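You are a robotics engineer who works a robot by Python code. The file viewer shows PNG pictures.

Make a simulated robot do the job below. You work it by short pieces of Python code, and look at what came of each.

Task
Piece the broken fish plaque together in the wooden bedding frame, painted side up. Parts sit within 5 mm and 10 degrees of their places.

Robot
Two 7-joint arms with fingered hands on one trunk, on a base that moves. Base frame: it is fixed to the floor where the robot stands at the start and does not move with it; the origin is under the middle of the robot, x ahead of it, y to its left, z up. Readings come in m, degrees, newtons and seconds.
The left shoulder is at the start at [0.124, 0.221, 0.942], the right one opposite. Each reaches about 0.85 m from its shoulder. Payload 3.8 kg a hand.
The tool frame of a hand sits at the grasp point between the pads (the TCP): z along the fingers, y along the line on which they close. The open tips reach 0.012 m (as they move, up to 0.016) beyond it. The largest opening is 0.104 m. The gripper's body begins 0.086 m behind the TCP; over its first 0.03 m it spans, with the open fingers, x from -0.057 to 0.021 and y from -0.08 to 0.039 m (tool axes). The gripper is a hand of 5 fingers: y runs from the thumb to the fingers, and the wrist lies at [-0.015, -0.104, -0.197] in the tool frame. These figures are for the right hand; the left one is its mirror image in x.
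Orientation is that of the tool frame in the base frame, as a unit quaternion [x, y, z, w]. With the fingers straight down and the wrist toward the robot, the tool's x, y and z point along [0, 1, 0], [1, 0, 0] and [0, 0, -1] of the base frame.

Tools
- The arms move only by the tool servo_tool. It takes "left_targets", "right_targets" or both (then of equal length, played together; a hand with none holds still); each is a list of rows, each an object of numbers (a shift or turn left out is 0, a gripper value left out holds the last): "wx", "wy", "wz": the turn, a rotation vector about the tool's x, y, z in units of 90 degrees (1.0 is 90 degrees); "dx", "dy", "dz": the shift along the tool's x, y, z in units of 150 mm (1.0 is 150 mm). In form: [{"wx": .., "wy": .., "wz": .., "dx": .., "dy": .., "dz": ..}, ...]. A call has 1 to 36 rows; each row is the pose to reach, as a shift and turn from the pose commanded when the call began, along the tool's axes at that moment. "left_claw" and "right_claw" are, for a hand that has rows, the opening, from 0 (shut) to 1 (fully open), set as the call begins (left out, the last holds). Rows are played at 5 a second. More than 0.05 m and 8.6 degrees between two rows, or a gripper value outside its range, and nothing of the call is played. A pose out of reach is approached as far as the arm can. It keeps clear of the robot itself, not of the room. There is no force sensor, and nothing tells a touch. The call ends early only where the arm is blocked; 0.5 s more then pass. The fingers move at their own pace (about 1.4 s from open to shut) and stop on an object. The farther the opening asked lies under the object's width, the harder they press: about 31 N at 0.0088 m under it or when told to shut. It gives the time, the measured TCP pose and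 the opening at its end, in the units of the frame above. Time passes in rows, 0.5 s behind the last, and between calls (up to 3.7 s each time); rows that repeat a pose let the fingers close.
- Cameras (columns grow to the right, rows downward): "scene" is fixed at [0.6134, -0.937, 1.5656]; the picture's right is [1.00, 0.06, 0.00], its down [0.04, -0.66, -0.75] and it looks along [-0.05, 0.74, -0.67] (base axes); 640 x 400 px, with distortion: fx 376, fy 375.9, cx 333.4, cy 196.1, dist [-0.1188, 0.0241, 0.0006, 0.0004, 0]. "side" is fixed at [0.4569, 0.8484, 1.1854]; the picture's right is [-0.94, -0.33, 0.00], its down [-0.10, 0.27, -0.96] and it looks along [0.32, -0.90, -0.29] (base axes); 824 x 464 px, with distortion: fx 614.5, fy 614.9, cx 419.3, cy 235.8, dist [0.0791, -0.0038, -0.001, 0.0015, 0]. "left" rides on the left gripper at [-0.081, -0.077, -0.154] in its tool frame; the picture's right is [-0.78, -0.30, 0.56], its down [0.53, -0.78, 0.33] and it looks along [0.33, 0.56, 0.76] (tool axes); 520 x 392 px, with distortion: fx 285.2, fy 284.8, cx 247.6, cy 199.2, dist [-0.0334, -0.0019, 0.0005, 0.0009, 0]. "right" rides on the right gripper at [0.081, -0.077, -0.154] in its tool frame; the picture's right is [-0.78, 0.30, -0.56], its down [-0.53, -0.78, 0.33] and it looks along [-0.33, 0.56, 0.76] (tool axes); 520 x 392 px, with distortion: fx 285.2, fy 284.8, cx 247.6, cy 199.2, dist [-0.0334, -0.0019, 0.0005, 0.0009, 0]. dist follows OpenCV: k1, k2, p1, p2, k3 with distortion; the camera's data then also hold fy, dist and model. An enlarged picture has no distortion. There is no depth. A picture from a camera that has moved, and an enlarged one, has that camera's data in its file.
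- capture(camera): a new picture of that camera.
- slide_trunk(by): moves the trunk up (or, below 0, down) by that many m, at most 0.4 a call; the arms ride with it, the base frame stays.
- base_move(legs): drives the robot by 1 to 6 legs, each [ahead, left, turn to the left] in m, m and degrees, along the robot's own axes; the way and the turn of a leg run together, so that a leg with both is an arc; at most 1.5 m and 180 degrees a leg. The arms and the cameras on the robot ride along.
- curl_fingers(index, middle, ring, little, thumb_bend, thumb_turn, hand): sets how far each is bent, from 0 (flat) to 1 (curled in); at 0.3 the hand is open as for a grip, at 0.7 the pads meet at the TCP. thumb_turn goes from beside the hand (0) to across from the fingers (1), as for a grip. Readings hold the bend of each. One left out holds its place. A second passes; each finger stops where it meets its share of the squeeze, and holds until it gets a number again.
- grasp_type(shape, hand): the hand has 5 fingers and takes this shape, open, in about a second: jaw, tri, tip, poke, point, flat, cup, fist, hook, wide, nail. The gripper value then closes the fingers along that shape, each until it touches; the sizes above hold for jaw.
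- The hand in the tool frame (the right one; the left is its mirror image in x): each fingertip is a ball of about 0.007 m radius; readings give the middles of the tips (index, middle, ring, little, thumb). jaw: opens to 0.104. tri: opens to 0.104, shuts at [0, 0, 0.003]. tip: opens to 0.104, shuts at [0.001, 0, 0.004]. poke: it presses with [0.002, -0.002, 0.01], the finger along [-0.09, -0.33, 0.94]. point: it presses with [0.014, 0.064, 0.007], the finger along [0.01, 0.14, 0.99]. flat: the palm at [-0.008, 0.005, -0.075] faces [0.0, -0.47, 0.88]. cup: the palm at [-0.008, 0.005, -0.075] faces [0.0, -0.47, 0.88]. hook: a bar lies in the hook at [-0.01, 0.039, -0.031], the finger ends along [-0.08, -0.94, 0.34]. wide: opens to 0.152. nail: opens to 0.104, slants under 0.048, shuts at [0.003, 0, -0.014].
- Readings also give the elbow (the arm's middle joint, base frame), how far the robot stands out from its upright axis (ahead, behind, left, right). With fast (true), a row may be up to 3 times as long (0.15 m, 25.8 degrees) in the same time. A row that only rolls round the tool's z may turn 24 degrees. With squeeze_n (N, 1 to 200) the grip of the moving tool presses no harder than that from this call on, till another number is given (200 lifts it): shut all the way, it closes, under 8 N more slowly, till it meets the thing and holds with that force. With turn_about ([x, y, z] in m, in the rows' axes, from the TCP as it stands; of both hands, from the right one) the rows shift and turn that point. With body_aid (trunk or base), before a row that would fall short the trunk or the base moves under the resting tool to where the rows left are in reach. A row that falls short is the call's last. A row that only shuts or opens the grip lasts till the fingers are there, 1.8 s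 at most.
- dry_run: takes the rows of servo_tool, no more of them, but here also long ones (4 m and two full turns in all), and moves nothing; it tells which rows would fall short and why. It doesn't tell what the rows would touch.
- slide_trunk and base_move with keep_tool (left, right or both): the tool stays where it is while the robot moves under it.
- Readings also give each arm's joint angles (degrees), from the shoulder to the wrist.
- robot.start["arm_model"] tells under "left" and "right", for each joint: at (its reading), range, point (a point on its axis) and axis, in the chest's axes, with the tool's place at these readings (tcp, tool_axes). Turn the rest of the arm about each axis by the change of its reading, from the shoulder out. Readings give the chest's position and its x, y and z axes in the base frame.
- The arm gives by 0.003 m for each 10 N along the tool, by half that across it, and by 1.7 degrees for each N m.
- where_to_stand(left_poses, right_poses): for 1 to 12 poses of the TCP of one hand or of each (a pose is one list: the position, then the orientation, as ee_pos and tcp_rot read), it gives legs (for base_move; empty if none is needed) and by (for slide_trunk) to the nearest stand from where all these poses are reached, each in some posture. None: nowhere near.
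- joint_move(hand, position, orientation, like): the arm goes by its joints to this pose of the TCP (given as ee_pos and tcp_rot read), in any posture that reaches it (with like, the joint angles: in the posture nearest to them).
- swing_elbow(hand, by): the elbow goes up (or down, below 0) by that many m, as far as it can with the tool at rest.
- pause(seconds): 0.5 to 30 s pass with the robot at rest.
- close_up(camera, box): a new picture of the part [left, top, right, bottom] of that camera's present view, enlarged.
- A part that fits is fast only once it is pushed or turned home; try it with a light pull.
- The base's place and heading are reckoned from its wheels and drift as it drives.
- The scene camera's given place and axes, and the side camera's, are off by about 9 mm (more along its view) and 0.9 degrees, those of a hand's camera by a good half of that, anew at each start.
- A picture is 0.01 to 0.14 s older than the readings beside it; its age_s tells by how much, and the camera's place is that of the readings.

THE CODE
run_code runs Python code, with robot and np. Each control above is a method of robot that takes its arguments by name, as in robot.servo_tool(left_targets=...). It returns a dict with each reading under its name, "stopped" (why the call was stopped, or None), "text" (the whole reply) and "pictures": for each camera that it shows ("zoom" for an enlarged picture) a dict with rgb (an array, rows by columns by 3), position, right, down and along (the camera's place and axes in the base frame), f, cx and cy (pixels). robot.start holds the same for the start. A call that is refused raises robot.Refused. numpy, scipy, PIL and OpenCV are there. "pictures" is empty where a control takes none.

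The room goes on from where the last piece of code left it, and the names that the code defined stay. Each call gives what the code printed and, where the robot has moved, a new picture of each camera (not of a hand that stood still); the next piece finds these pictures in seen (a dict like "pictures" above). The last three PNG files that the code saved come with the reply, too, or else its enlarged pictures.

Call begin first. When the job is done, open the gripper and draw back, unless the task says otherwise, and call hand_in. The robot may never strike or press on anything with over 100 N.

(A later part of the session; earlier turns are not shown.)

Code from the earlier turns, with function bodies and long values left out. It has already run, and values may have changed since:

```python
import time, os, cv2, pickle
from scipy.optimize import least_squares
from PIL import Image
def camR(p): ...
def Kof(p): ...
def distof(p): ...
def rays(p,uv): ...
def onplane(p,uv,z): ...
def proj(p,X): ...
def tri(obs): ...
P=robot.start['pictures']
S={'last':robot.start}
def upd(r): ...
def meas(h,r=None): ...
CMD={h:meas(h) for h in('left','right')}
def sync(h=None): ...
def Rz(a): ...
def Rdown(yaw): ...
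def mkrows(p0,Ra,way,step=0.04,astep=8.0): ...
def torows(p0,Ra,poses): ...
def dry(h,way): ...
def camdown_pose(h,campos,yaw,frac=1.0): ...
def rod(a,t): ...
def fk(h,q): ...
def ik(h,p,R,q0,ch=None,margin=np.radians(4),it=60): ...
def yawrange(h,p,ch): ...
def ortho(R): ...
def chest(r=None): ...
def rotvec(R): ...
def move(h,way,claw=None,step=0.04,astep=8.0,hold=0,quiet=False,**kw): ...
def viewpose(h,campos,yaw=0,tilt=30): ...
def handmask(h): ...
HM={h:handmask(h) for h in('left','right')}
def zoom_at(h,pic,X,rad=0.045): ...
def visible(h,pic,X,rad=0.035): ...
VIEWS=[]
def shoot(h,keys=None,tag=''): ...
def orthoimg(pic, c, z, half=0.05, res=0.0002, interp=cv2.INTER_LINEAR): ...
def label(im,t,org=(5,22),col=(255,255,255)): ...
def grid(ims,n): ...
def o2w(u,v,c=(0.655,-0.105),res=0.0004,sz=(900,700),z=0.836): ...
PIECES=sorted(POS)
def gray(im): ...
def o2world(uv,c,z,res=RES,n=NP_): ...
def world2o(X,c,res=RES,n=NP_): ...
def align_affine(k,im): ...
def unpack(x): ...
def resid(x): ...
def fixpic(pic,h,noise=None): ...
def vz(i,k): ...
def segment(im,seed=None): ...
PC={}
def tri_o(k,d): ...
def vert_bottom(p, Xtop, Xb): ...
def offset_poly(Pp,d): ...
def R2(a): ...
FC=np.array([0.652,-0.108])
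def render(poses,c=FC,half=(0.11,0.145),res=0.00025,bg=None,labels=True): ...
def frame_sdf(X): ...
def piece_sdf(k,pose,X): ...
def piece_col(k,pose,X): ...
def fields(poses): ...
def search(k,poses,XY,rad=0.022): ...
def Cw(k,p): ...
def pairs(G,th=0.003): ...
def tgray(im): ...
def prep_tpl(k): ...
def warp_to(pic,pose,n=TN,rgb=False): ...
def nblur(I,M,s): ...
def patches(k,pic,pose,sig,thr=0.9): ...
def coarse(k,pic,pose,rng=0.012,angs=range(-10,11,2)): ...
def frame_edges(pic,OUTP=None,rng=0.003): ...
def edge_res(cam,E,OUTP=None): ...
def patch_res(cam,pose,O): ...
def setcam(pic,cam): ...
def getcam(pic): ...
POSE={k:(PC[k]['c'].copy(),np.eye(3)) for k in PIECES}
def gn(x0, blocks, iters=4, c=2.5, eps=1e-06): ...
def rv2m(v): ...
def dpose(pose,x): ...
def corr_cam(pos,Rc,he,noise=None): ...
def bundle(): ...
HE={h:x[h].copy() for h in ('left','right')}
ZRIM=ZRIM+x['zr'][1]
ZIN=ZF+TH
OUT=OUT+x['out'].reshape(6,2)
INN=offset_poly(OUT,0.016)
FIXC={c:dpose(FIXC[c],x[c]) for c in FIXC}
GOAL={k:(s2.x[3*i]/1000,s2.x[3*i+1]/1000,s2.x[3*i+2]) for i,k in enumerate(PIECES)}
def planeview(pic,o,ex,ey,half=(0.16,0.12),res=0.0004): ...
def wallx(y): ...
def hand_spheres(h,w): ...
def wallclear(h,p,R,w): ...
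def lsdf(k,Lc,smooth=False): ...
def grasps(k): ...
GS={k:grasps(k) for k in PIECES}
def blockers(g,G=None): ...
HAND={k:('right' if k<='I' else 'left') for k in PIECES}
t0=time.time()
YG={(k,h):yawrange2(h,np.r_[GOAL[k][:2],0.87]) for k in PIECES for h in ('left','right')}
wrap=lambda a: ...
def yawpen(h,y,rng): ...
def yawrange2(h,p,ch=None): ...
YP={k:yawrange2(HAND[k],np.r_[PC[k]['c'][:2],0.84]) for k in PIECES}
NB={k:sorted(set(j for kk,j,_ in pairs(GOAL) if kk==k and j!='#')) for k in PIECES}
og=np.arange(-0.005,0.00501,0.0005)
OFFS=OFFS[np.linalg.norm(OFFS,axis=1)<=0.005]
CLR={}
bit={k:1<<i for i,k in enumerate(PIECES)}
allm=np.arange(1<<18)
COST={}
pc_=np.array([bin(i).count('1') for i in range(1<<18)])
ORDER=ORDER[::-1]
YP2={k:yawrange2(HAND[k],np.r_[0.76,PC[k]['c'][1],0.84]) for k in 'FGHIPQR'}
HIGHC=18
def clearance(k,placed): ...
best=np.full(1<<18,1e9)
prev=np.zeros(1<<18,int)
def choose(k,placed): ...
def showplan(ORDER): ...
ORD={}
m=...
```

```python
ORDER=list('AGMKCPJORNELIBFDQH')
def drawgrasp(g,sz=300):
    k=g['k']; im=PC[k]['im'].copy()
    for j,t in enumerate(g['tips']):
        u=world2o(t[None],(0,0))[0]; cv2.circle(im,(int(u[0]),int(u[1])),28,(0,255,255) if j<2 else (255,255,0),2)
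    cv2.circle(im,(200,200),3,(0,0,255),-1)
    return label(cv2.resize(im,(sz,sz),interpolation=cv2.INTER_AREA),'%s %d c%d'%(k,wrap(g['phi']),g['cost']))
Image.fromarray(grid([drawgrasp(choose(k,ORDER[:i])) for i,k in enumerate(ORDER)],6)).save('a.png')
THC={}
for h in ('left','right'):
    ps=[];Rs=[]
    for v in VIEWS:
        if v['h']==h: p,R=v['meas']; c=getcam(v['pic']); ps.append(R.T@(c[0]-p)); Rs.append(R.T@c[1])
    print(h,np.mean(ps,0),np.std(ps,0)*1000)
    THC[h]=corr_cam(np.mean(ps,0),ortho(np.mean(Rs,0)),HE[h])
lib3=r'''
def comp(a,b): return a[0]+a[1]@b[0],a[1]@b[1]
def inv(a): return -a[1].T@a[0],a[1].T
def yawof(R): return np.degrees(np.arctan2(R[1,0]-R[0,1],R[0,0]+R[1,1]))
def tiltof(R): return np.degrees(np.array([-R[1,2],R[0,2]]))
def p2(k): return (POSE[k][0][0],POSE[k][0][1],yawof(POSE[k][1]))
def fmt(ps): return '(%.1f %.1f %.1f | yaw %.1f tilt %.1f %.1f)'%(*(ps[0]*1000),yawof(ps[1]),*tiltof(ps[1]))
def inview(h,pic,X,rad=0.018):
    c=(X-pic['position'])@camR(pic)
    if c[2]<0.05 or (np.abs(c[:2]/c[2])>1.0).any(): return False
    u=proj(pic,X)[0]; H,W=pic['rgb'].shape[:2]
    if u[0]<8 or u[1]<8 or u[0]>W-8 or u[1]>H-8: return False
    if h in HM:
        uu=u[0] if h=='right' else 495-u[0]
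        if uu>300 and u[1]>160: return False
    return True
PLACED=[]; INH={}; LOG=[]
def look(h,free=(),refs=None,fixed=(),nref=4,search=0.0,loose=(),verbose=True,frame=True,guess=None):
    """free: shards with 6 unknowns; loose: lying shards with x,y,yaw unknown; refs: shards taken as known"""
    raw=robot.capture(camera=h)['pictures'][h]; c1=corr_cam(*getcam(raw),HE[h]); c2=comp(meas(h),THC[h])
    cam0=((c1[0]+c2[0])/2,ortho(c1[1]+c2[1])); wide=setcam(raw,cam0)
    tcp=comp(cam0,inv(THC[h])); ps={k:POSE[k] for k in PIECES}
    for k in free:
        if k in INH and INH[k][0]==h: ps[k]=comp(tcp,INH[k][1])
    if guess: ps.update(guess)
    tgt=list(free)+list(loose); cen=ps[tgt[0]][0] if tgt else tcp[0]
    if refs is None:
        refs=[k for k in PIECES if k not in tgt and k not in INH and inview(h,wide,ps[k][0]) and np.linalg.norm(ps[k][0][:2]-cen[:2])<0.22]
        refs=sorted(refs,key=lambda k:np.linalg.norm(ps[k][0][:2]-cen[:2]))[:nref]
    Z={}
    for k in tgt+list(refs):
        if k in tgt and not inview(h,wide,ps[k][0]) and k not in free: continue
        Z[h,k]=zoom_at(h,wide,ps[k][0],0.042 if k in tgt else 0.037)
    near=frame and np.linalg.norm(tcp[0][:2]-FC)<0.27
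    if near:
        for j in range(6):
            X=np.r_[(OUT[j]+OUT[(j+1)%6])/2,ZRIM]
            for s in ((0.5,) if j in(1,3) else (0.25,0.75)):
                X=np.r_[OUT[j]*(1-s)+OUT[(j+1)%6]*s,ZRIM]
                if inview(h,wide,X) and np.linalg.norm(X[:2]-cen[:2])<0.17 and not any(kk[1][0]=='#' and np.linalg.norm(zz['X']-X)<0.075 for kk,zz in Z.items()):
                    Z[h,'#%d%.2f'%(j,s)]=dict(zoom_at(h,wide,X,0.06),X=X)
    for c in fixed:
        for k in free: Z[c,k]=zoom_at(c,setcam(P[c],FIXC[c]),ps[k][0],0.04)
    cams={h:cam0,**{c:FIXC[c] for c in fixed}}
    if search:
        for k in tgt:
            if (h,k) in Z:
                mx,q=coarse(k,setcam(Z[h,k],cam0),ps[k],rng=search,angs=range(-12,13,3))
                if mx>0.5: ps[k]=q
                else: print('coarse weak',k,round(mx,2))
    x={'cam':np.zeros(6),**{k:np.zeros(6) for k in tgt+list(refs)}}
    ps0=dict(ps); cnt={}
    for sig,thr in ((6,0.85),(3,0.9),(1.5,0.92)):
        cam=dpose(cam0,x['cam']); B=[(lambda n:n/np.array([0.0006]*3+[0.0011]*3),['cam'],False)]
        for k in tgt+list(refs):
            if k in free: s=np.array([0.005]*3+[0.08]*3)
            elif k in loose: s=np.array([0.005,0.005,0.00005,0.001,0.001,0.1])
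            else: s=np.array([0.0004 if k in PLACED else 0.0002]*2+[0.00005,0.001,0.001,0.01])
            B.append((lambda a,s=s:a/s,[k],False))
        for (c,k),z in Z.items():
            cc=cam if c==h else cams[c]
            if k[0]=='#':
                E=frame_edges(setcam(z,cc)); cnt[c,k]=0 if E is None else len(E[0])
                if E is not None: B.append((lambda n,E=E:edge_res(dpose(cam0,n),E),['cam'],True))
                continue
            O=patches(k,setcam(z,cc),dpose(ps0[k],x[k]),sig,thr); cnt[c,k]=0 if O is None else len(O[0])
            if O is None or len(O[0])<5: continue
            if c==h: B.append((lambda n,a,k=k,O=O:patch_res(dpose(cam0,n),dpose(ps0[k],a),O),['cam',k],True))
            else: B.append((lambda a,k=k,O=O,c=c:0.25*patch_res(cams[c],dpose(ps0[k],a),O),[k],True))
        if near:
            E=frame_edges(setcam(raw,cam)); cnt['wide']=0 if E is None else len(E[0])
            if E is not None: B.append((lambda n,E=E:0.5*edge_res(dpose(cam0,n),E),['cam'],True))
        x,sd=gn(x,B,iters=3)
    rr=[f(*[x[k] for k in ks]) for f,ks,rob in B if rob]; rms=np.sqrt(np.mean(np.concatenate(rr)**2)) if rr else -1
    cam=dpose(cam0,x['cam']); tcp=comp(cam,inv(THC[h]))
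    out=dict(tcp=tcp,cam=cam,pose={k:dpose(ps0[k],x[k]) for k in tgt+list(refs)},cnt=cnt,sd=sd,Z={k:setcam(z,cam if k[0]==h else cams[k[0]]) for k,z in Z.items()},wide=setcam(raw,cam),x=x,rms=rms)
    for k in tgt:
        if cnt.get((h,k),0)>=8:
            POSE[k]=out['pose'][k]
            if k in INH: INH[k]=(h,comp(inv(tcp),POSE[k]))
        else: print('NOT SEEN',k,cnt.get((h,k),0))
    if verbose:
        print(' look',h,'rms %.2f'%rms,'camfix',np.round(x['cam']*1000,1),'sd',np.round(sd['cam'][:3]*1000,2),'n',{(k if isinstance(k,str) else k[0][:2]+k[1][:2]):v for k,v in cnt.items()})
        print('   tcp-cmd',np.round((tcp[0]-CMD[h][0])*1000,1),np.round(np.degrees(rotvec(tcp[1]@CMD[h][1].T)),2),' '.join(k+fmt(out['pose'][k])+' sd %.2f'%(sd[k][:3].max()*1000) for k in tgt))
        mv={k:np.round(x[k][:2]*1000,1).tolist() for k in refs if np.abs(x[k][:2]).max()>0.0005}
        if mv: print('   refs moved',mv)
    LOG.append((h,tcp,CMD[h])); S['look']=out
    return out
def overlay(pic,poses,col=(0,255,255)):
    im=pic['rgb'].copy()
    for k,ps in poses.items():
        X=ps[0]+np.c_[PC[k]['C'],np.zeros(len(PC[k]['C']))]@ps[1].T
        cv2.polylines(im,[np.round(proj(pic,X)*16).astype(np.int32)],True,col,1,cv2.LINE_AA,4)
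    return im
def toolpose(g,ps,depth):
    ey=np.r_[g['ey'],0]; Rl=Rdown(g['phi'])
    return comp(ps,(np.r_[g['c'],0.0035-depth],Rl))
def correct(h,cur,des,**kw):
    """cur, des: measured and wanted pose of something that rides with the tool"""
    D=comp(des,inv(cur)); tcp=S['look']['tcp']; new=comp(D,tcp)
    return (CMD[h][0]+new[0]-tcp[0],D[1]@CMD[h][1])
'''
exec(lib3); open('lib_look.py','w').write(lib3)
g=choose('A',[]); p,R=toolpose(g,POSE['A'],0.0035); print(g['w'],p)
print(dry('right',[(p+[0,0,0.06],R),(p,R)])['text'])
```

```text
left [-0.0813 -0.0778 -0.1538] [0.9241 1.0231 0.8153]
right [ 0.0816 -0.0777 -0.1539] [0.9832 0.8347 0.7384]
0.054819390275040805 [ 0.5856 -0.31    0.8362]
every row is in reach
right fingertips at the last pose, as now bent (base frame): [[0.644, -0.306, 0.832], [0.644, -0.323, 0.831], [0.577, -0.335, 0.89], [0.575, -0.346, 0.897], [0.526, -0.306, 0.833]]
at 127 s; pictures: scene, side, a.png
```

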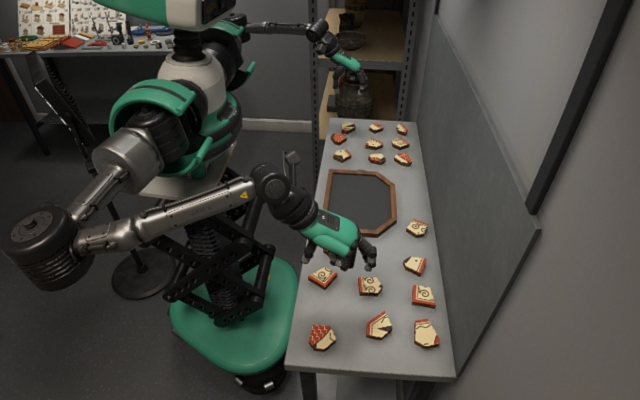

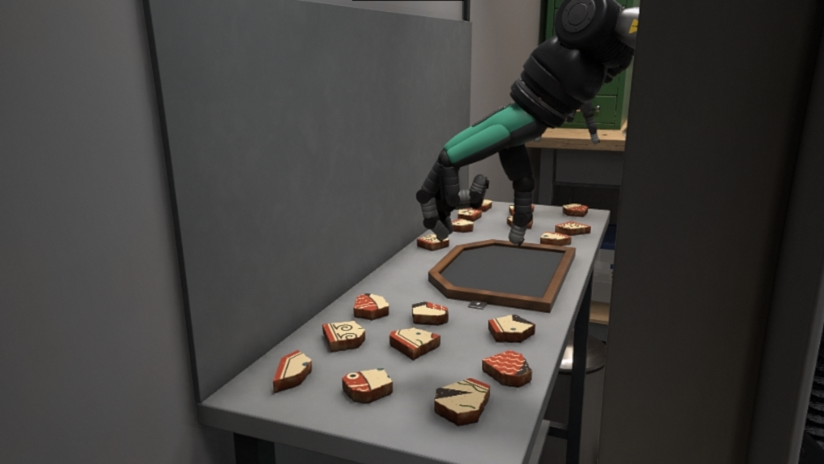

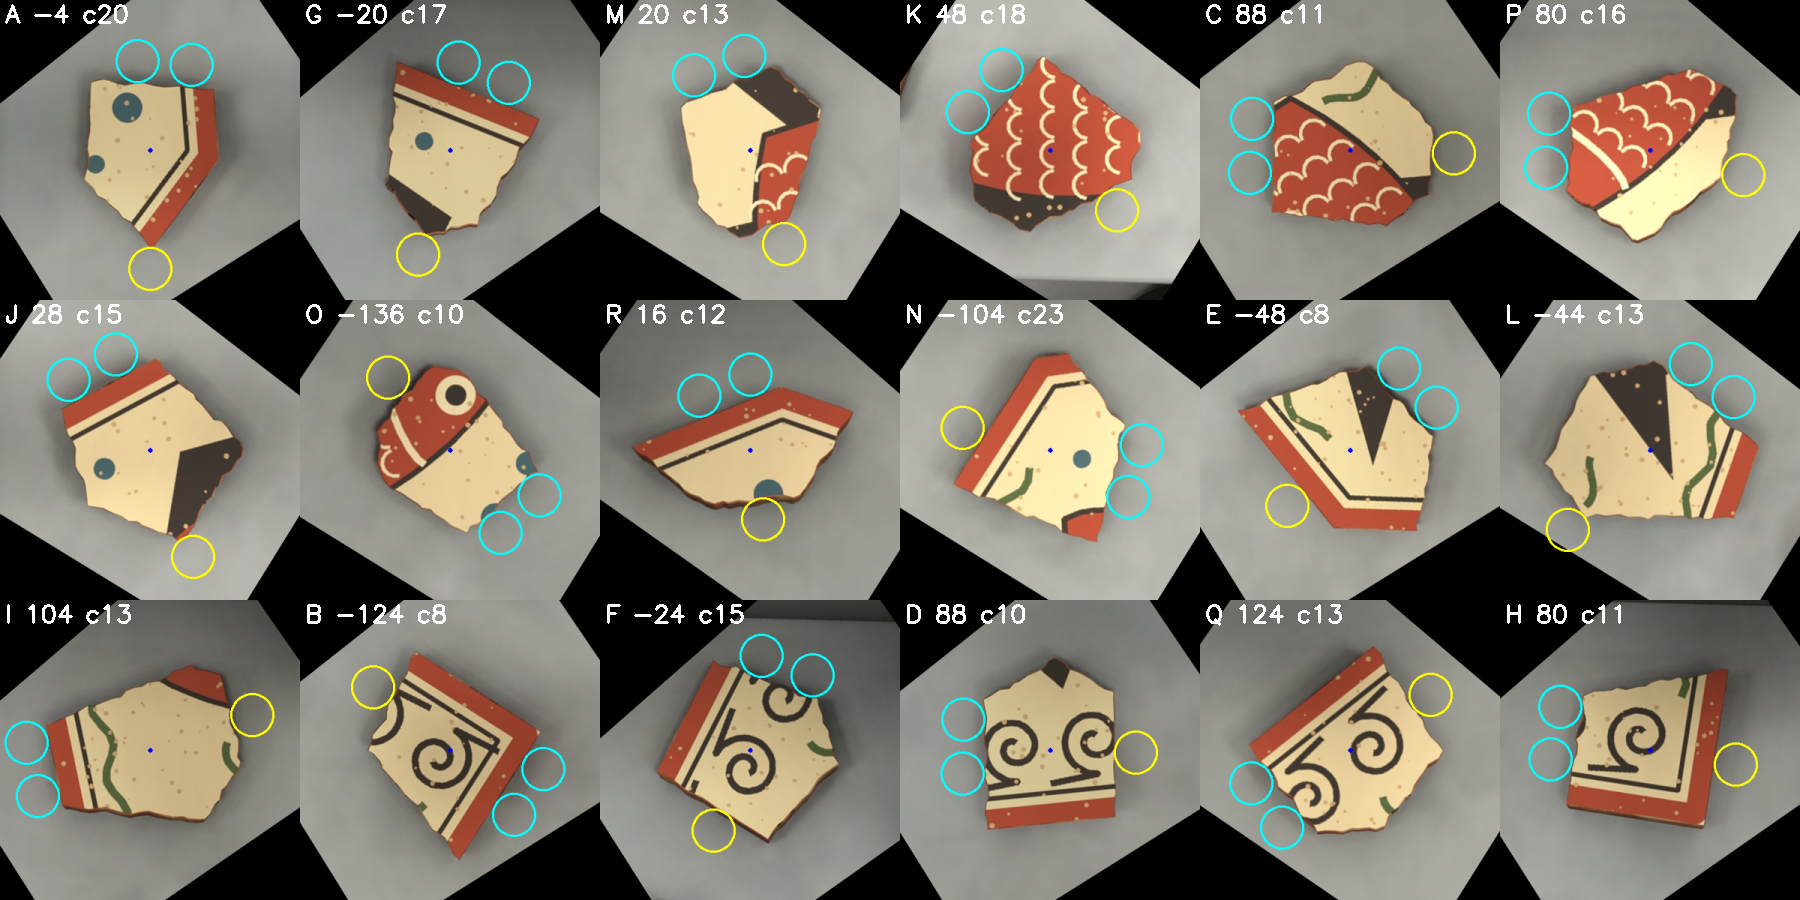

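```python
def thumbcurv(g):
    k=g['k']; ey=g['ey']; ex=np.array([-ey[1],ey[0]]); out=[]
    for t,sg in zip(g['tips'],(1,1,-1)):
        s=lsdf(k,t+np.array([-0.004,0,0.004])[:,None]*ex,True); out.append((s[0]+s[2]-2*s[1])*1000)
    return out
for k in PIECES:
    for g in GS[k]:
        g['cv']=thumbcurv(g); g.setdefault('cost0',g['cost'])
        g['cost']=g['cost0']+14*max(0,g['cv'][2]-0.6)+3*max(0,max(g['cv'][:2])-0.8)
        g['tot']=g['cost']+g['pplace']+g['ppick']+max(0,g['amax']-18)*1.0
def plan(start=(),lasts='BH'):
    for k in PIECES:
        b={}
        for g in sorted(GS[k],key=lambda g:g['tot']): b.setdefault(g['blk'],g)
        c=np.full(1<<18,min(g['tot'] for g in GS[k])+HIGHC*1.0)
        for s,g in b.items():
            m=sum(bit[j] for j in s); c=np.where((allm&m)==0,np.minimum(c,g['tot']),c)
        nb=NB[k]; tab=np.zeros(1<<len(nb)); code=np.zeros(1<<18,int)
        for i,j in enumerate(nb): code|=((allm&bit[j])>0).astype(int)<<i
        for m in range(1<<len(nb)):
            cl=clearance(k,[j for i,j in enumerate(nb) if m>>i&1])*1000; tab[m]=np.clip(2.5-cl,0,3)**2*14
            if m==0: tab[m]+=100
        COST[k]=c+tab[code]
    m0=sum(bit[k] for k in start); best=np.full(1<<18,1e9); best[m0]=0; prev=np.zeros(1<<18,int)
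    for n in range(len(start),18):
        ms=allm[pc_==n]
        for i,k in enumerate(PIECES):
            m=ms[(ms&bit[k])==0]; c=best[m]+COST[k][m]; t=m|bit[k]
            if n==0 and k not in 'ABEHNR': continue
            if n<17: c=c+200*((m&sum(bit[j] for j in NB[k]))==sum(bit[j] for j in NB[k]))
            w=c<best[t]; best[t[w]]=c[w]; prev[t[w]]=i
    for last in lasts:
        m=((1<<18)-1)^bit[last]; tot=best[m]+COST[last][m]; O=[last]
        while m!=m0: O.append(PIECES[prev[m]]); m^=1<<prev[m]
        ORD[last]=list(start)+O[::-1]; print(last,''.join(ORD[last]),tot)
HIGHC=20
plan(lasts='BHER'); showplan(ORD['H']); ORDER=ORD['H']
Image.fromarray(grid([drawgrasp(choose(k,ORDER[:i])) for i,k in enumerate(ORDER)],6)).save('a.png')
```

```text
B HQLCMEAGKPJORNIDFB 780.5286705527175
H NROIPJKGCMAELBFDQH 771.3048698441924
E NROIPJKBFCDQHLMGAE 788.2433384512724
R HQLCMEAGKPDFJBIONR 790.5228591279945
   N pick -104 place -72 cost 23 amax 19   clr 10.1
   R pick 16 place 33 cost 12 amax 5 drag  clr 3.3
   O pick -136 place 24 cost 10 amax 5 RG HIGH clr 3.1
   I pick 104 place 90 cost 13 amax 9 RG  clr 4.3
   P pick 24 place -31 cost 22 amax 10 drag  clr 3.6
   J pick 36 place 6 cost 32 amax 18   clr 3.6
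   K pick 144 place -36 cost 18 amax 14 RG HIGH clr 1.7
   G pick -4 place 16 cost 38 amax 18 drag  clr 3.8
   C pick 88 place -35 cost 11 amax 7   clr 4.1
   M pick 20 place -88 cost 13 amax 10  HIGH clr 2.5
   A pick -80 place 3 cost 19 amax 10  HIGH clr 2.1
   E pick -48 place 91 cost 8 amax 5  HIGH clr 2.6
   L pick 12 place 30 cost 15 amax 8  HIGH clr 2.1
   B pick -124 place 87 cost 8 amax 4 RG  clr 3.1
   F pick -24 place 91 cost 15 amax 11 drag HIGH clr 1.7
   D pick 88 place 80 cost 10 amax 9  HIGH clr 1.7
   Q pick 124 place -95 cost 14 amax 9 RG HIGH clr 1.7
   H pick 80 place 87 cost 11 amax 12 drag HIGH clr 2.7
at 127 s; pictures: a.png
```

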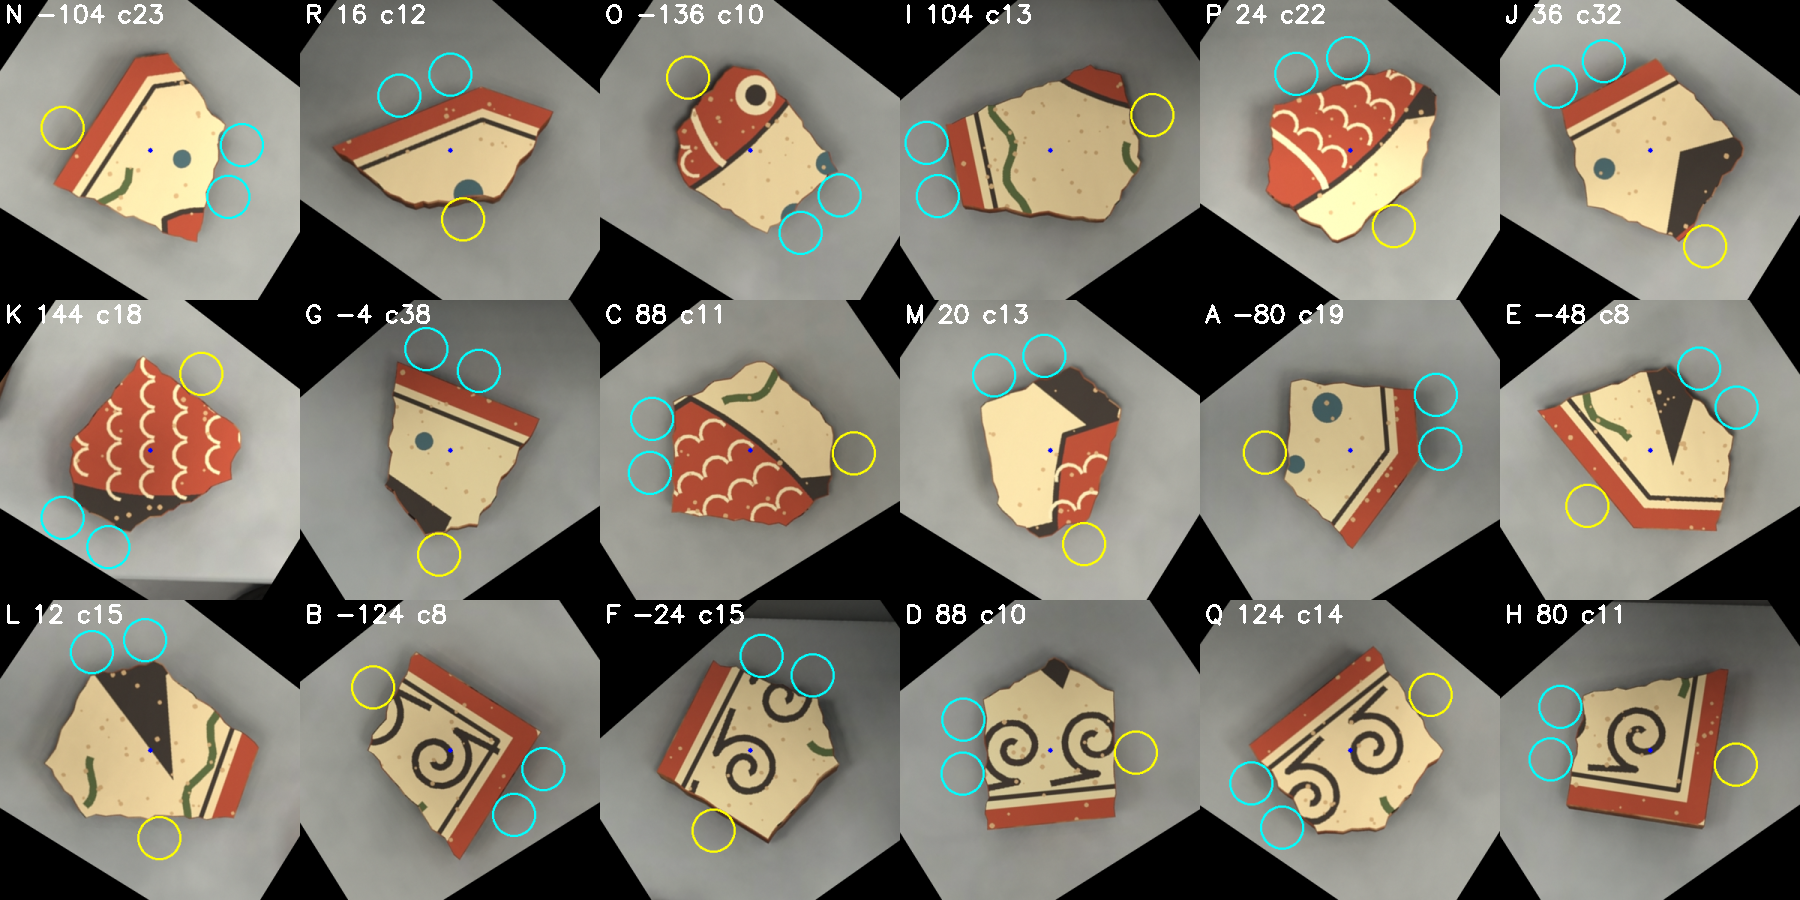

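```python
def footprint(p,R,w):
    pts=[]
    for sx in (0.009,-0.009): pts+=[(sx,w/2+0.007+s,0) for s in np.linspace(0,0.014,4)]
    pts+=[(0,-w/2-0.007-s,0) for s in (0,0.005)]
    return (p+np.array(pts)@R.T)[:,:2]
def pickclear(k,p,R,w):
    F=footprint(p,R,w); out={j:piece_sdf(j,p2(j),F).min()-0.0075 for j in PIECES if j!=k and j not in INH and np.linalg.norm(POSE[j][0][:2]-p[:2])<0.11}
    if k not in PLACED: out['#']=(-frame_sdf(F)-0.016-0.0075).min()
    return {j:round(v*1000) for j,v in out.items() if v<0.012}
BIAS={'left':np.array([0.0015,-0.0005,-0.0005]),'right':np.array([0.0005,0,-0.0012])}
k='N'; h='left'; g=choose(k,PLACED)
p,R=toolpose(g,POSE[k],0.0035); wo=g['w']+0.014
print(g['w'],pickclear(k,p,R,wo),wallclear(h,p,R,wo))
print(dry(h,[(p+[0,0,0.1],R),(p,R)])['text'])
move(h,[(p+[0,0,0.1],R),(p+[0,0,0.035]-BIAS[h],R)],claw=wo/0.104,hold=2)
t0=time.time(); o=look(h,loose=[k],search=0.006); print(time.time()-t0, fmt((PC[k]['c'],np.eye(3))))
Image.fromarray(overlay(o['Z'][h,k],{k:POSE[k]})).save('a.png')
```

```text
0.04533753968309018 {'M': 11} 0.06994741662983123
every row is in reach
left fingertips at the last pose, as now bent (base frame): [[0.682, 0.157, 0.832], [0.699, 0.153, 0.832], [0.726, 0.193, 0.891], [0.738, 0.191, 0.898], [0.709, 0.23, 0.833]]
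left t 130.4 pos [0.697  0.1931 0.8732] err mm [ 0.5 -1.2  1.5] rot [ 0.  0. -0.] w 0.06 q [91.8, 57.2, -101.6, 70.4, 130.8, -78.4, -100.3]
 look left rms 0.33 camfix [-0.4 -1.   0.3  0.1 -0.9  0.2] sd [0.17 0.16 0.11] n {'leN': 63, 'leM': 6, 'leQ': 51, 'leK': 86, 'leJ': 76}
   tcp-cmd [-0.3 -2.8  2.3] [-0.01 -0.1  -0.08] N(698.0 193.6 836.2 | yaw 0.0 tilt 0.0 0.0) sd 0.11
7.19120717048645 (698.0 193.6 836.2 | yaw 0.0 tilt -0.0 0.0)
at 130 s; pictures: scene, left, side, a.png
```

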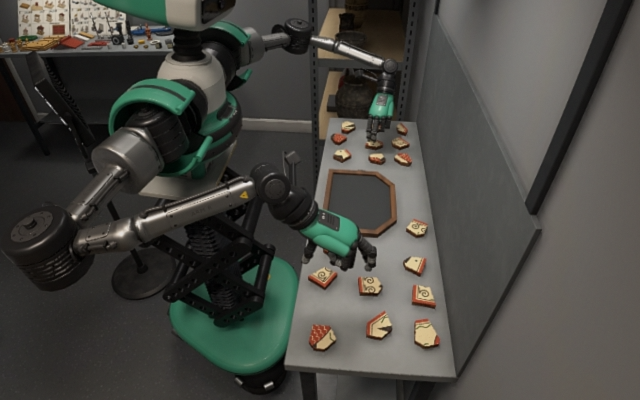

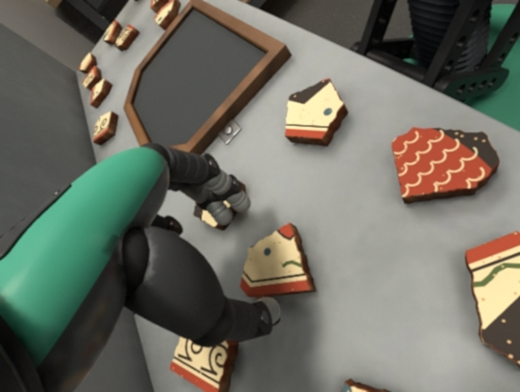

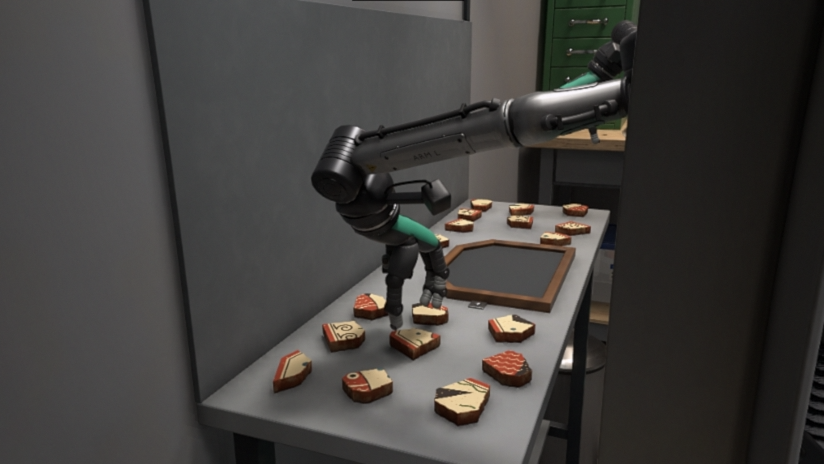

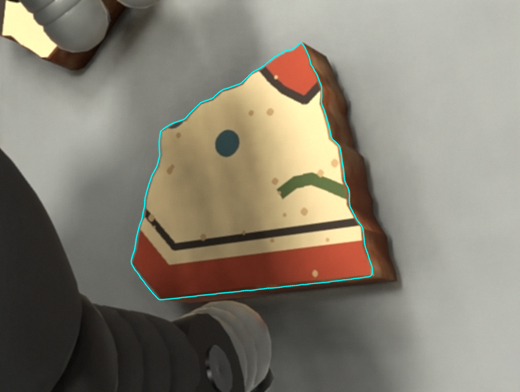

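```python
tgt=(p+[0,0,0.018],R)
move(h,[correct(h,o['tcp'],tgt)],hold=2)
o=look(h,loose=[k],nref=2); print('err',(o['tcp'][0]-tgt[0])*1000)
for d in ((0.001,0,0),(0,0.001,0),(-0.001,0,0),(0,-0.001,0),(0,0,-0.001),(0,0,0)):
    a=o['tcp'][0]
    move(h,[(CMD[h][0]+np.array(d),CMD[h][1])],hold=2,quiet=True)
    o=look(h,loose=[k],nref=2,verbose=False); print(d,(o['tcp'][0]-a)*1000,(o['tcp'][0]-CMD[h][0])*1000,S['last']['left_joint angles'])
```

```text
left t 131.4 pos [0.6982 0.1943 0.8513] err mm [-0.1 -2.3 -0.6] rot [ 0.1 -0.1 -0.1] w 0.06 q [90.2, 55.6, -103.6, 67.8, 132.1, -76.6, -103.0]
 look left rms 0.36 camfix [-0.6 -1.   0.9 -0.5 -0.4 -0.7] sd [0.21 0.21 0.12] n {'leN': 62, 'leM': 7, 'leK': 86}
   tcp-cmd [-1.  -3.8  1.1] [ 0.03 -0.19 -0.14] N(698.0 193.6 836.2 | yaw 0.0 tilt 0.0 0.0) sd 0.16
err [-0.6612 -0.9934 -1.1909]
(0.001, 0, 0) [ 1.6525 -0.0378  0.4032] [-0.3073 -3.8381  1.5354] [90.2, 55.3, -103.5, 67.3, 132.1, -76.8, -103.1]
(0, 0.001, 0) [-0.038   1.4123 -0.4073] [-0.3453 -3.4257  1.1281] [90.1, 55.3, -103.5, 67.1, 132.2, -76.9, -103.3]
(-0.001, 0, 0) [-1.0071  1.0518 -0.391 ] [-0.3523 -2.3739  0.737 ] [90.1, 55.5, -103.5, 67.3, 132.1, -76.9, -103.4]
(0, -0.001, 0) [ 0.4973 -1.2371  0.6003] [ 0.145  -2.611   1.3374] [90.1, 55.5, -103.4, 67.4, 132.1, -76.9, -103.2]
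(0, 0, -0.001) [ 0.1043  0.0159 -1.8215] [ 0.2492 -2.5951  0.5158] [89.9, 55.3, -103.4, 67.1, 132.1, -76.8, -103.4]
(0, 0, 0) [0.0022 0.0458 0.1715] [ 0.2514 -2.5493  0.6874] [89.9, 55.3, -103.4, 67.1, 132.1, -76.8, -103.4]
at 136 s; pictures: scene, left, side, 443_zoom.png, 444_zoom.png, 445_zoom.png
```

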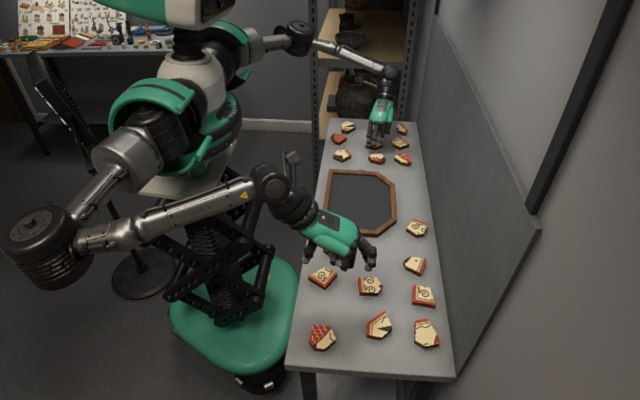

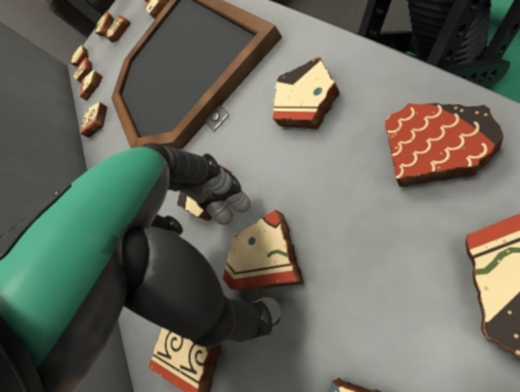

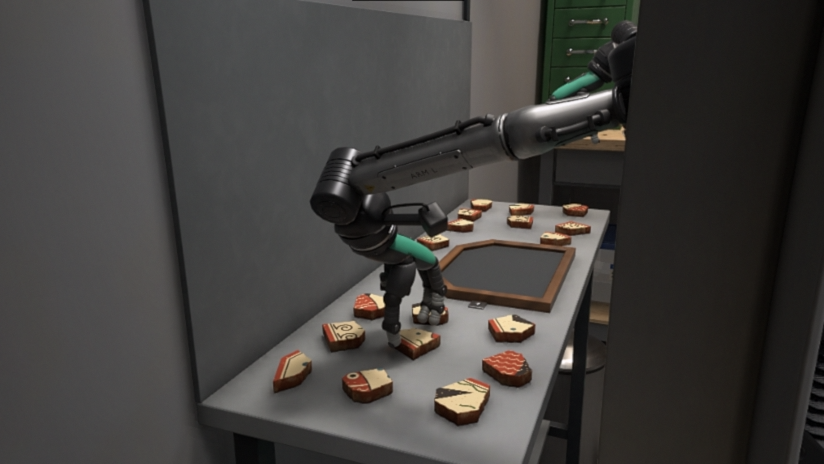

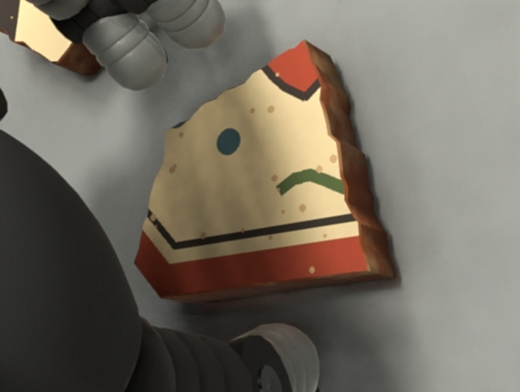

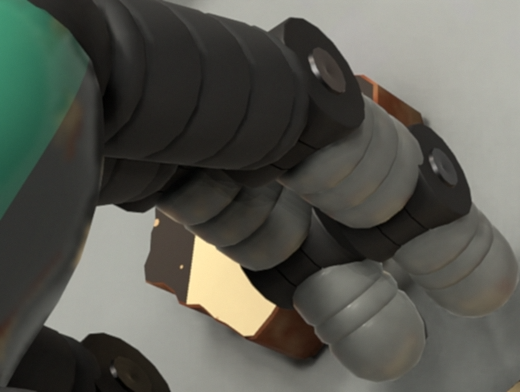

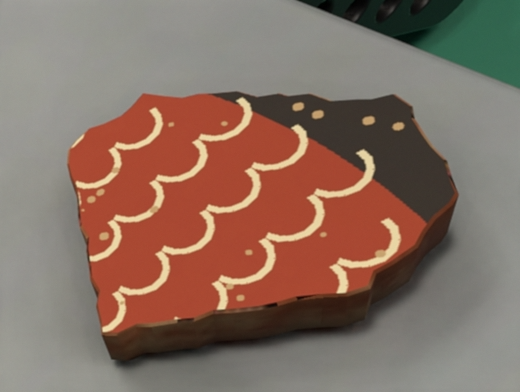

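```python
tgt=(p,R)
move(h,[correct(h,o['tcp'],tgt)],step=0.008,hold=2)
o=look(h,loose=[k],nref=2); print('err',(o['tcp'][0]-tgt[0])*1000)
if np.abs(o['tcp'][0]-tgt[0]).max()>0.0007:
    move(h,[correct(h,o['tcp'],tgt)],hold=2)
    o=look(h,loose=[k],nref=2); print('err',(o['tcp'][0]-tgt[0])*1000)
r=move(h,[CMD[h]],claw=0,squeeze_n=7,hold=8); print(r['text'])
o=look(h,free=[k],nref=2); INH[k]=(h,comp(inv(o['tcp']),POSE[k])); print(INH[k][1][0]*1000)
a=overlay(o['Z'][h,k],{k:POSE[k]})
r=move(h,[(CMD[h][0]+[0,0,0.03],CMD[h][1])],step=0.008,hold=2)
o=look(h,free=[k],nref=2,search=0.005); print(INH[k][1][0]*1000,r['left_fingertips'])
Image.fromarray(np.hstack([a,overlay(o['Z'][h,k],{k:POSE[k]})])).save('a.png')
```

```text
left t 136.5 pos [0.6998 0.1957 0.8359] err mm [ 2.  -0.7  0.4] rot [ 0.  -0.2 -0.2] w 0.06 q [87.9, 54.3, -103.0, 65.4, 132.1, -75.9, -104.8]
 look left rms 0.33 camfix [-0.4 -0.4  0.3  0.2 -0.6 -0.2] sd [0.2  0.18 0.11] n {'leN': 50, 'leK': 86, 'leJ': 76}
   tcp-cmd [ 1.  -2.   0.5] [ 0.01 -0.21 -0.18] N(698.0 193.7 836.3 | yaw 0.0 tilt 0.1 0.1) sd 0.19
err [ 0.7465  0.5125 -0.1729]
left t 137.2 pos [0.6982 0.1932 0.8356] err mm [ 1.2 -2.7 -0.1] rot [ 0.  -0.2 -0.3] w 0.06 q [87.9, 54.4, -103.1, 66.0, 132.0, -75.7, -104.5]
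 look left rms 0.37 camfix [-0.7 -0.4 -0.2  0.5 -0.5 -0.2] sd [0.2  0.18 0.11] n {'leN': 50, 'leK': 86, 'leJ': 77}
   tcp-cmd [ 0.9 -3.   0.1] [ 0.04 -0.29 -0.29] N(698.1 193.6 836.3 | yaw -0.0 tilt 0.1 0.1) sd 0.19
err [-0.0672 -0.9964 -0.3755]
left t 140.0 pos [0.6983 0.1934 0.8356] err mm [ 1.3 -2.5 -0.1] rot [ 0.1 -0.2 -0.3] w 0.0397 q [87.9, 54.4, -103.1, 65.9, 132.0, -75.7, -104.5]
time: 140.0
left_ee_pos: [0.6983, 0.1934, 0.8356]
left_tcp_rot: [0.992, -0.123, 0.0, -0.001]
left_gripper_width: 0.0397
left_shape: tri
left_bend: [0.55, 0.55, 1.0, 1.0, 0.55, 1.0]
left_fingertips: [[-0.0089, 0.0263, 0.0039], [0.0085, 0.0266, 0.0042], [0.0249, -0.0043, -0.0647], [0.0369, -0.006, -0.0697], [0.0004, -0.0289, 0.0027]]
left_joint angles: [87.9, 54.4, -103.1, 65.9, 132.0, -75.7, -104.5]
left_elbow: [0.4313, 0.3244, 1.1416]
right_ee_pos: [0.6, -0.4816, 0.999]
right_tcp_rot: [0.706, 0.708, 0.002, -0.001]
right_gripper_width: 0.1019
right_shape: tri
right_bend: [0.31, 0.3, 0.95, 0.96, 0.3, 0.97]
right_fingertips: [[0.0082, 0.0582, 0.003], [-0.0094, 0.0591, 0.0038], [-0.0253, -0.007, -0.0551], [-0.036, -0.0075, -0.0624], [0.0004, -0.06, 0.0014]]
right_joint angles: [104.5, 104.7, -93.7, 133.7, 72.4, -62.4, 33.1]
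right_elbow: [0.1971, -0.6316, 1.1684]
left joints allow a turn about the tool's z of: [90.0, -70.0]
trunk travel left (down, up): [-0.252, 0.204]
robot x, y, heading: [0.1969, -0.1163, 0.1]
stands out: [0.583, 0.377, 0.503, 0.576]
chest position: [0.2012, -0.1193, 1.1827]
chest axes: [[0.9941, 0.0007, -0.1084], [-0.0007, 1.0, 0.0], [0.1084, 0.0001, 0.9941]]
 look left rms 0.35 camfix [-0.7 -0.3 -0.2 -0.1 -0.9 -0.2] sd [0.21 0.18 0.13] n {'leN': 50, 'leK': 86, 'leJ': 76}
   tcp-cmd [ 1.1 -2.9  0.2] [ 0.06 -0.32 -0.28] N(698.0 195.4 836.6 | yaw 0.7 tilt 0.2 0.2) sd 0.22
[-0.6503 -2.2488 -0.6423]
left t 141.3 pos [0.699  0.1942 0.8651] err mm [ 2.  -1.7 -0.6] rot [-0.1  0.3 -0.3] w 0.0397 q [90.5, 56.0, -101.7, 68.2, 131.1, -78.5, -101.4]
 look left rms 0.30 camfix [-0.1 -0.3  0.2  0.5 -0.6  0.1] sd [0.25 0.25 0.15] n {'leN': 50, 'leM': 0, 'leK': 86}
   tcp-cmd [ 0.8 -2.7  0.1] [ 0.02  0.18 -0.28] N(697.8 195.4 866.3 | yaw 0.5 tilt 0.4 1.1) sd 0.25
[-0.54   -2.193  -0.4879] [[-0.0089, 0.0263, 0.0039], [0.0085, 0.0266, 0.0042], [0.0249, -0.0043, -0.0647], [0.0369, -0.006, -0.0697], [0.0004, -0.0289, 0.0027]]
at 141 s; pictures: scene, left, side, a.png
```

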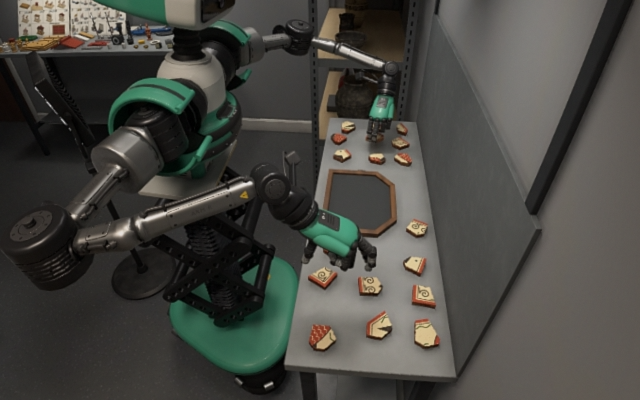

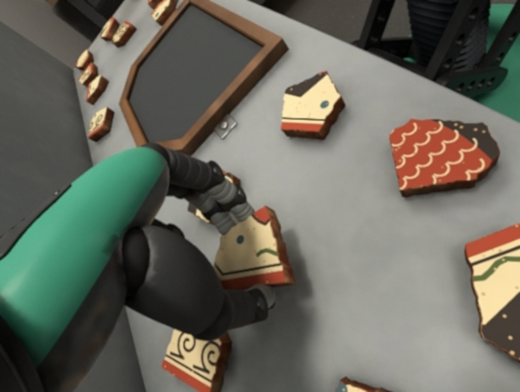

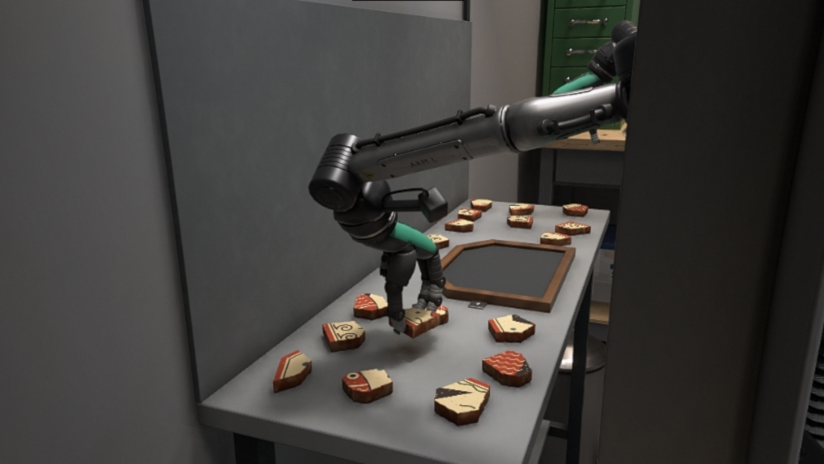

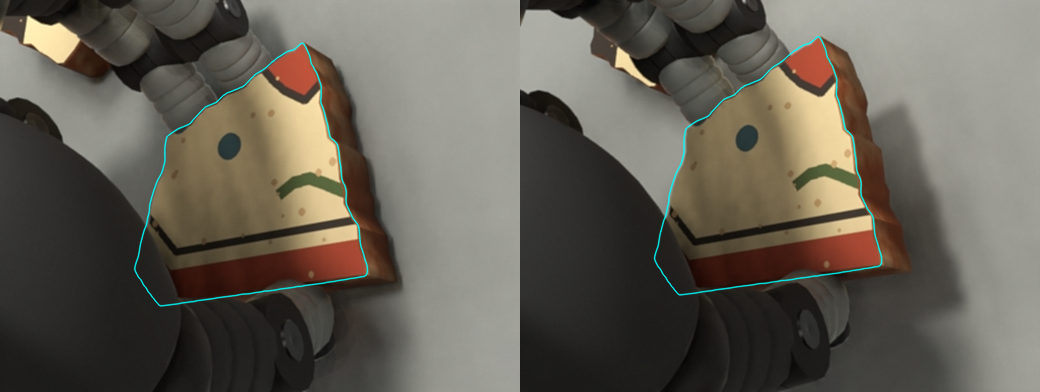

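```python
lib4=r'''
def edge_sd(X,i):
    t=INN[(i+1)%6]-INN[i]; t=t/np.linalg.norm(t); nn=np.array([-t[1],t[0]])
    if nn@(INN.mean(0)-INN[i])<0: nn=-nn
    return (X-INN[i])@nn
GAPN,GAPR=0.30,0.45
def njac(f,h=0.02): return lambda x:np.array([(f(x+np.eye(len(x))[i]*h)-f(x-np.eye(len(x))[i]*h))/(2*h) for i in range(len(x))]).T
def contact_res(k,q,others):
    out=[]
    for kk,j,idx in LP:
        if kk!=k: continue
        W=PC[k]['C'][idx]@R2(q[2]).T+np.array(q[:2])
        if j=='#':
            for i in range(6):
                w=np.abs(edge_sd(Cw(k,GOAL[k])[idx],i)-0.001)<0.0006
                if w.sum()<5: continue
                s=edge_sd(W[w],i)*1000-GAPR
                out.append(np.where(s<0,2*s,s*(0.7 if i<3 else 0)))
        elif j in others:
            s=piece_sdf(j,others[j],W)*1000-GAPN; out.append(np.where(s<0,1.5*s,s))
    return np.concatenate(out) if out else np.zeros(0)
def target(k):
    oth={j:p2(j) for j in PLACED if j!=k}; g0=np.array([GOALC[k][0]*1000,GOALC[k][1]*1000,GOALC[k][2]])
    f=lambda x:np.r_[contact_res(k,(x[0]/1000,x[1]/1000,x[2]),oth),(x-g0)*np.array([1,1,1.5])]
    s=least_squares(f,g0,jac=njac(f),max_nfev=15); return (s.x[0]/1000,s.x[1]/1000,s.x[2])
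def gaps(k,q,rim=True):
    W=Cw(k,q); out={}
    for j in PLACED:
        if j!=k and j in NB[k]: out[j]=np.percentile(piece_sdf(j,p2(j),W),1.0)*1000
    if rim:
        for i in range(6):
            s=edge_sd(W,i).min()*1000
            if s<8: out['#%d'%i]=s
    return out
def bestoff(k,q,rim=True,rad=0.003):
    O=OFFS[np.linalg.norm(OFFS,axis=1)<=rad]; W=(Cw(k,q)[::2][None]+O[:,None]).reshape(-1,2); c=np.full(len(O),0.003)
    for j in PLACED:
        if j!=k and j in NB[k]: c=np.minimum(c,piece_sdf(j,p2(j),W).reshape(len(O),-1).min(1))
    if rim: c=np.minimum(c,frame_sdf(W).reshape(len(O),-1).min(1))
    j=(c-0.05*np.linalg.norm(O,axis=1)).argmax(); return O[j],c[j]
def pose3(q,z): return np.array([q[0],q[1],z]),Rz(q[2])
def perr(k,des):
    return (POSE[k][0]-des[0])*1000,np.degrees(rotvec(POSE[k][1]@des[1].T))
def release_height(h,k,q):
    tl=comp(pose3(q,ZIN),inv(INH[k][1])); T=np.array(S['last'][h+'_fingertips'])[[0,1,4]]; need=0; why=''
    for t,sg,Lm in zip(T,(1,1,-1),(0.017,0.017,0.008)):
        for s in np.linspace(0,Lm,6):
            X=tl[0]+tl[1]@(t+[0,sg*s,0]); zb=X[2]-0.007+(max(0,s-0.004)*0.6 if sg>0 else 0)
            if frame_sdf(X[None,:2])[0]<0.004 and frame_sdf(X[None,:2])[0]>-0.022 and ZRIM-zb>need: need=ZRIM-zb; why='rim'
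            for j in PLACED:
                if j!=k and piece_sdf(j,p2(j),X[None,:2])[0]<0.0065 and ZIN-zb>need: need=ZIN-zb; why=j
    return need,why
def servo(h,k,des,tol=0.5,n=3,ztol=0.7,**kw):
    for i in range(n):
        move(h,[correct(h,POSE[k],des)],step=0.008,astep=4,hold=2,quiet=True)
        o=look(h,free=[k],verbose=False,**kw); e,a=perr(k,des)
        print('  servo',k,'err',np.round(e,2),np.round(a,1),'n',o['cnt'].get((h,k)),'rms %.2f'%o['rms'],'sd %.2f'%(o['sd'][k][:3].max()*1000),'inh',np.round(INH[k][1][0]*1000,1),{j:np.round(o['x'][j][:2]*1000,1).tolist() for j in o['pose'] if j!=k and np.abs(o['x'][j][:2]).max()>0.0004})
        if np.linalg.norm(e[:2])<tol and abs(e[2])<ztol and abs(a[2])<0.7: break
    return o
def rdict(d): return {k:round(float(v),1) for k,v in d.items()}
'''
exec(lib4); open('lib_place.py','w').write(lib4)
LP=pairs(GOAL,0.002)
def fC(x):
    G={k:(x[3*i]/1000,x[3*i+1]/1000,x[3*i+2]) for i,k in enumerate(PIECES)}
    return np.concatenate([contact_res(k,G[k],G) for k in PIECES])
x0=np.array([[GOAL[k][0]*1000,GOAL[k][1]*1000,GOAL[k][2]] for k in PIECES]).ravel()
s4=least_squares(fC,x0,jac=njac(fC),max_nfev=5)
GOALC={k:(s4.x[3*i]/1000,s4.x[3*i+1]/1000,s4.x[3*i+2]) for i,k in enumerate(PIECES)}
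print({k:np.round(s4.x[3*i:3*i+3]-x0[3*i:3*i+3],1).tolist() for i,k in enumerate(PIECES)})
q=target(k); u,c=bestoff(k,q); print(q,u,c,release_height(h,k,q),rdict(gaps(k,q)))
des=pose3((q[0]+u[0],q[1]+u[1],q[2]),ZIN+0.022)
pc_,Rc_=correct(h,POSE[k],des)
move(h,[(CMD[h][0]+[0,0,0.025],CMD[h][1]),(pc_+[0,0,0.025],Rc_),(pc_,Rc_,0.012)],step=0.03,astep=6,hold=2)
o=look(h,free=[k],search=0.005,fixed=('scene','side')); print(perr(k,des))
Image.fromarray(np.hstack([cv2.resize(overlay(o['Z'][c,k],{k:POSE[k]}),None,fx=f,fy=f) for c,f in ((h,1),('scene',392/400),('side',392/464))])).save('a.png')
```

```text
{'A': [0.4, 1.0, -0.1], 'B': [0.8, 0.4, 0.1], 'C': [0.4, 0.8, -0.0], 'D': [0.5, 0.7, -0.0], 'E': [0.4, 1.0, 0.0], 'F': [0.6, 0.5, -0.1], 'G': [0.4, 0.8, -0.0], 'H': [0.6, 1.1, 0.1], 'I': [0.6, 0.5, 0.0], 'J': [0.3, 0.6, -0.0], 'K': [0.4, 0.7, 0.0], 'L': [0.5, 1.0, 0.0], 'M': [0.4, 0.9, -0.1], 'N': [0.5, 0.4, 0.0], 'O': [0.4, 0.6, -0.0], 'P': [0.5, 0.6, -0.2], 'Q': [0.4, 0.9, 0.0], 'R': [0.4, 0.4, 0.2]}
(np.float64(0.6737386281923523), np.float64(-0.012239325179375605), np.float64(31.61710267118342)) [-0.0015 -0.0025] 0.002945296487376589 (np.float64(0.002276557482610242), 'rim') {'#0': 0.4, '#1': 0.4}
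left t 144.3 pos [ 0.6737 -0.0154  0.8655] err mm [ 1.1 -1.4 -0.1] rot [ 0.  -0.  -0.2] w 0.04 q [101.5, 51.2, -114.5, 104.4, 107.5, -35.3, -33.0]
 look left rms 0.32 camfix [-0.3 -1.9 -0.3  1.1 -1.3  1.1] sd [0.14 0.13 0.12] n {'leN': 56, 'le#0': 6, 'le#2': 13, 'le#5': 24, 'scN': 22, 'siN': 28, 'wide': 95}
   tcp-cmd [ 1.1 -3.6  0.2] [ 0.05 -0.09 -0.12] N(672.7 -15.7 866.1 | yaw 32.1 tilt 0.2 -0.2) sd 0.08
(array([ 0.4181, -0.9258, -0.0235]), array([ 0.212 , -0.2485,  0.5067]))
Traceback (most recent call last):
  File "code42", line 77, in <module>
    Image.fromarray(np.hstack([cv2.resize(overlay(o['Z'][c,k],{k:POSE[k]}),None,fx=f,fy=f) for c,f in ((h,1),('scene',392/400),('side',392/464))])).save('a.png')
                    ~~~~~~~~~^^^^^^^^^^^^^^^^^^^^^^^^^^^^^^^^^^^^^^^^^^^^^^^^^^^^^^^^^^^^^^^^^^^^^^^^^^^^^^^^^^^^^^^^^^^^^^^^^^^^^^^^^^^^^^^^^^^^^
ValueError: all the input array dimensions except for the concatenation axis must match exactly, but along dimension 0, the array at index 0 has size 392 and the array at index 1 has size 389
at 144 s; pictures: scene, left, side, 474_zoom.png, 475_zoom.png, 476_zoom.png
```

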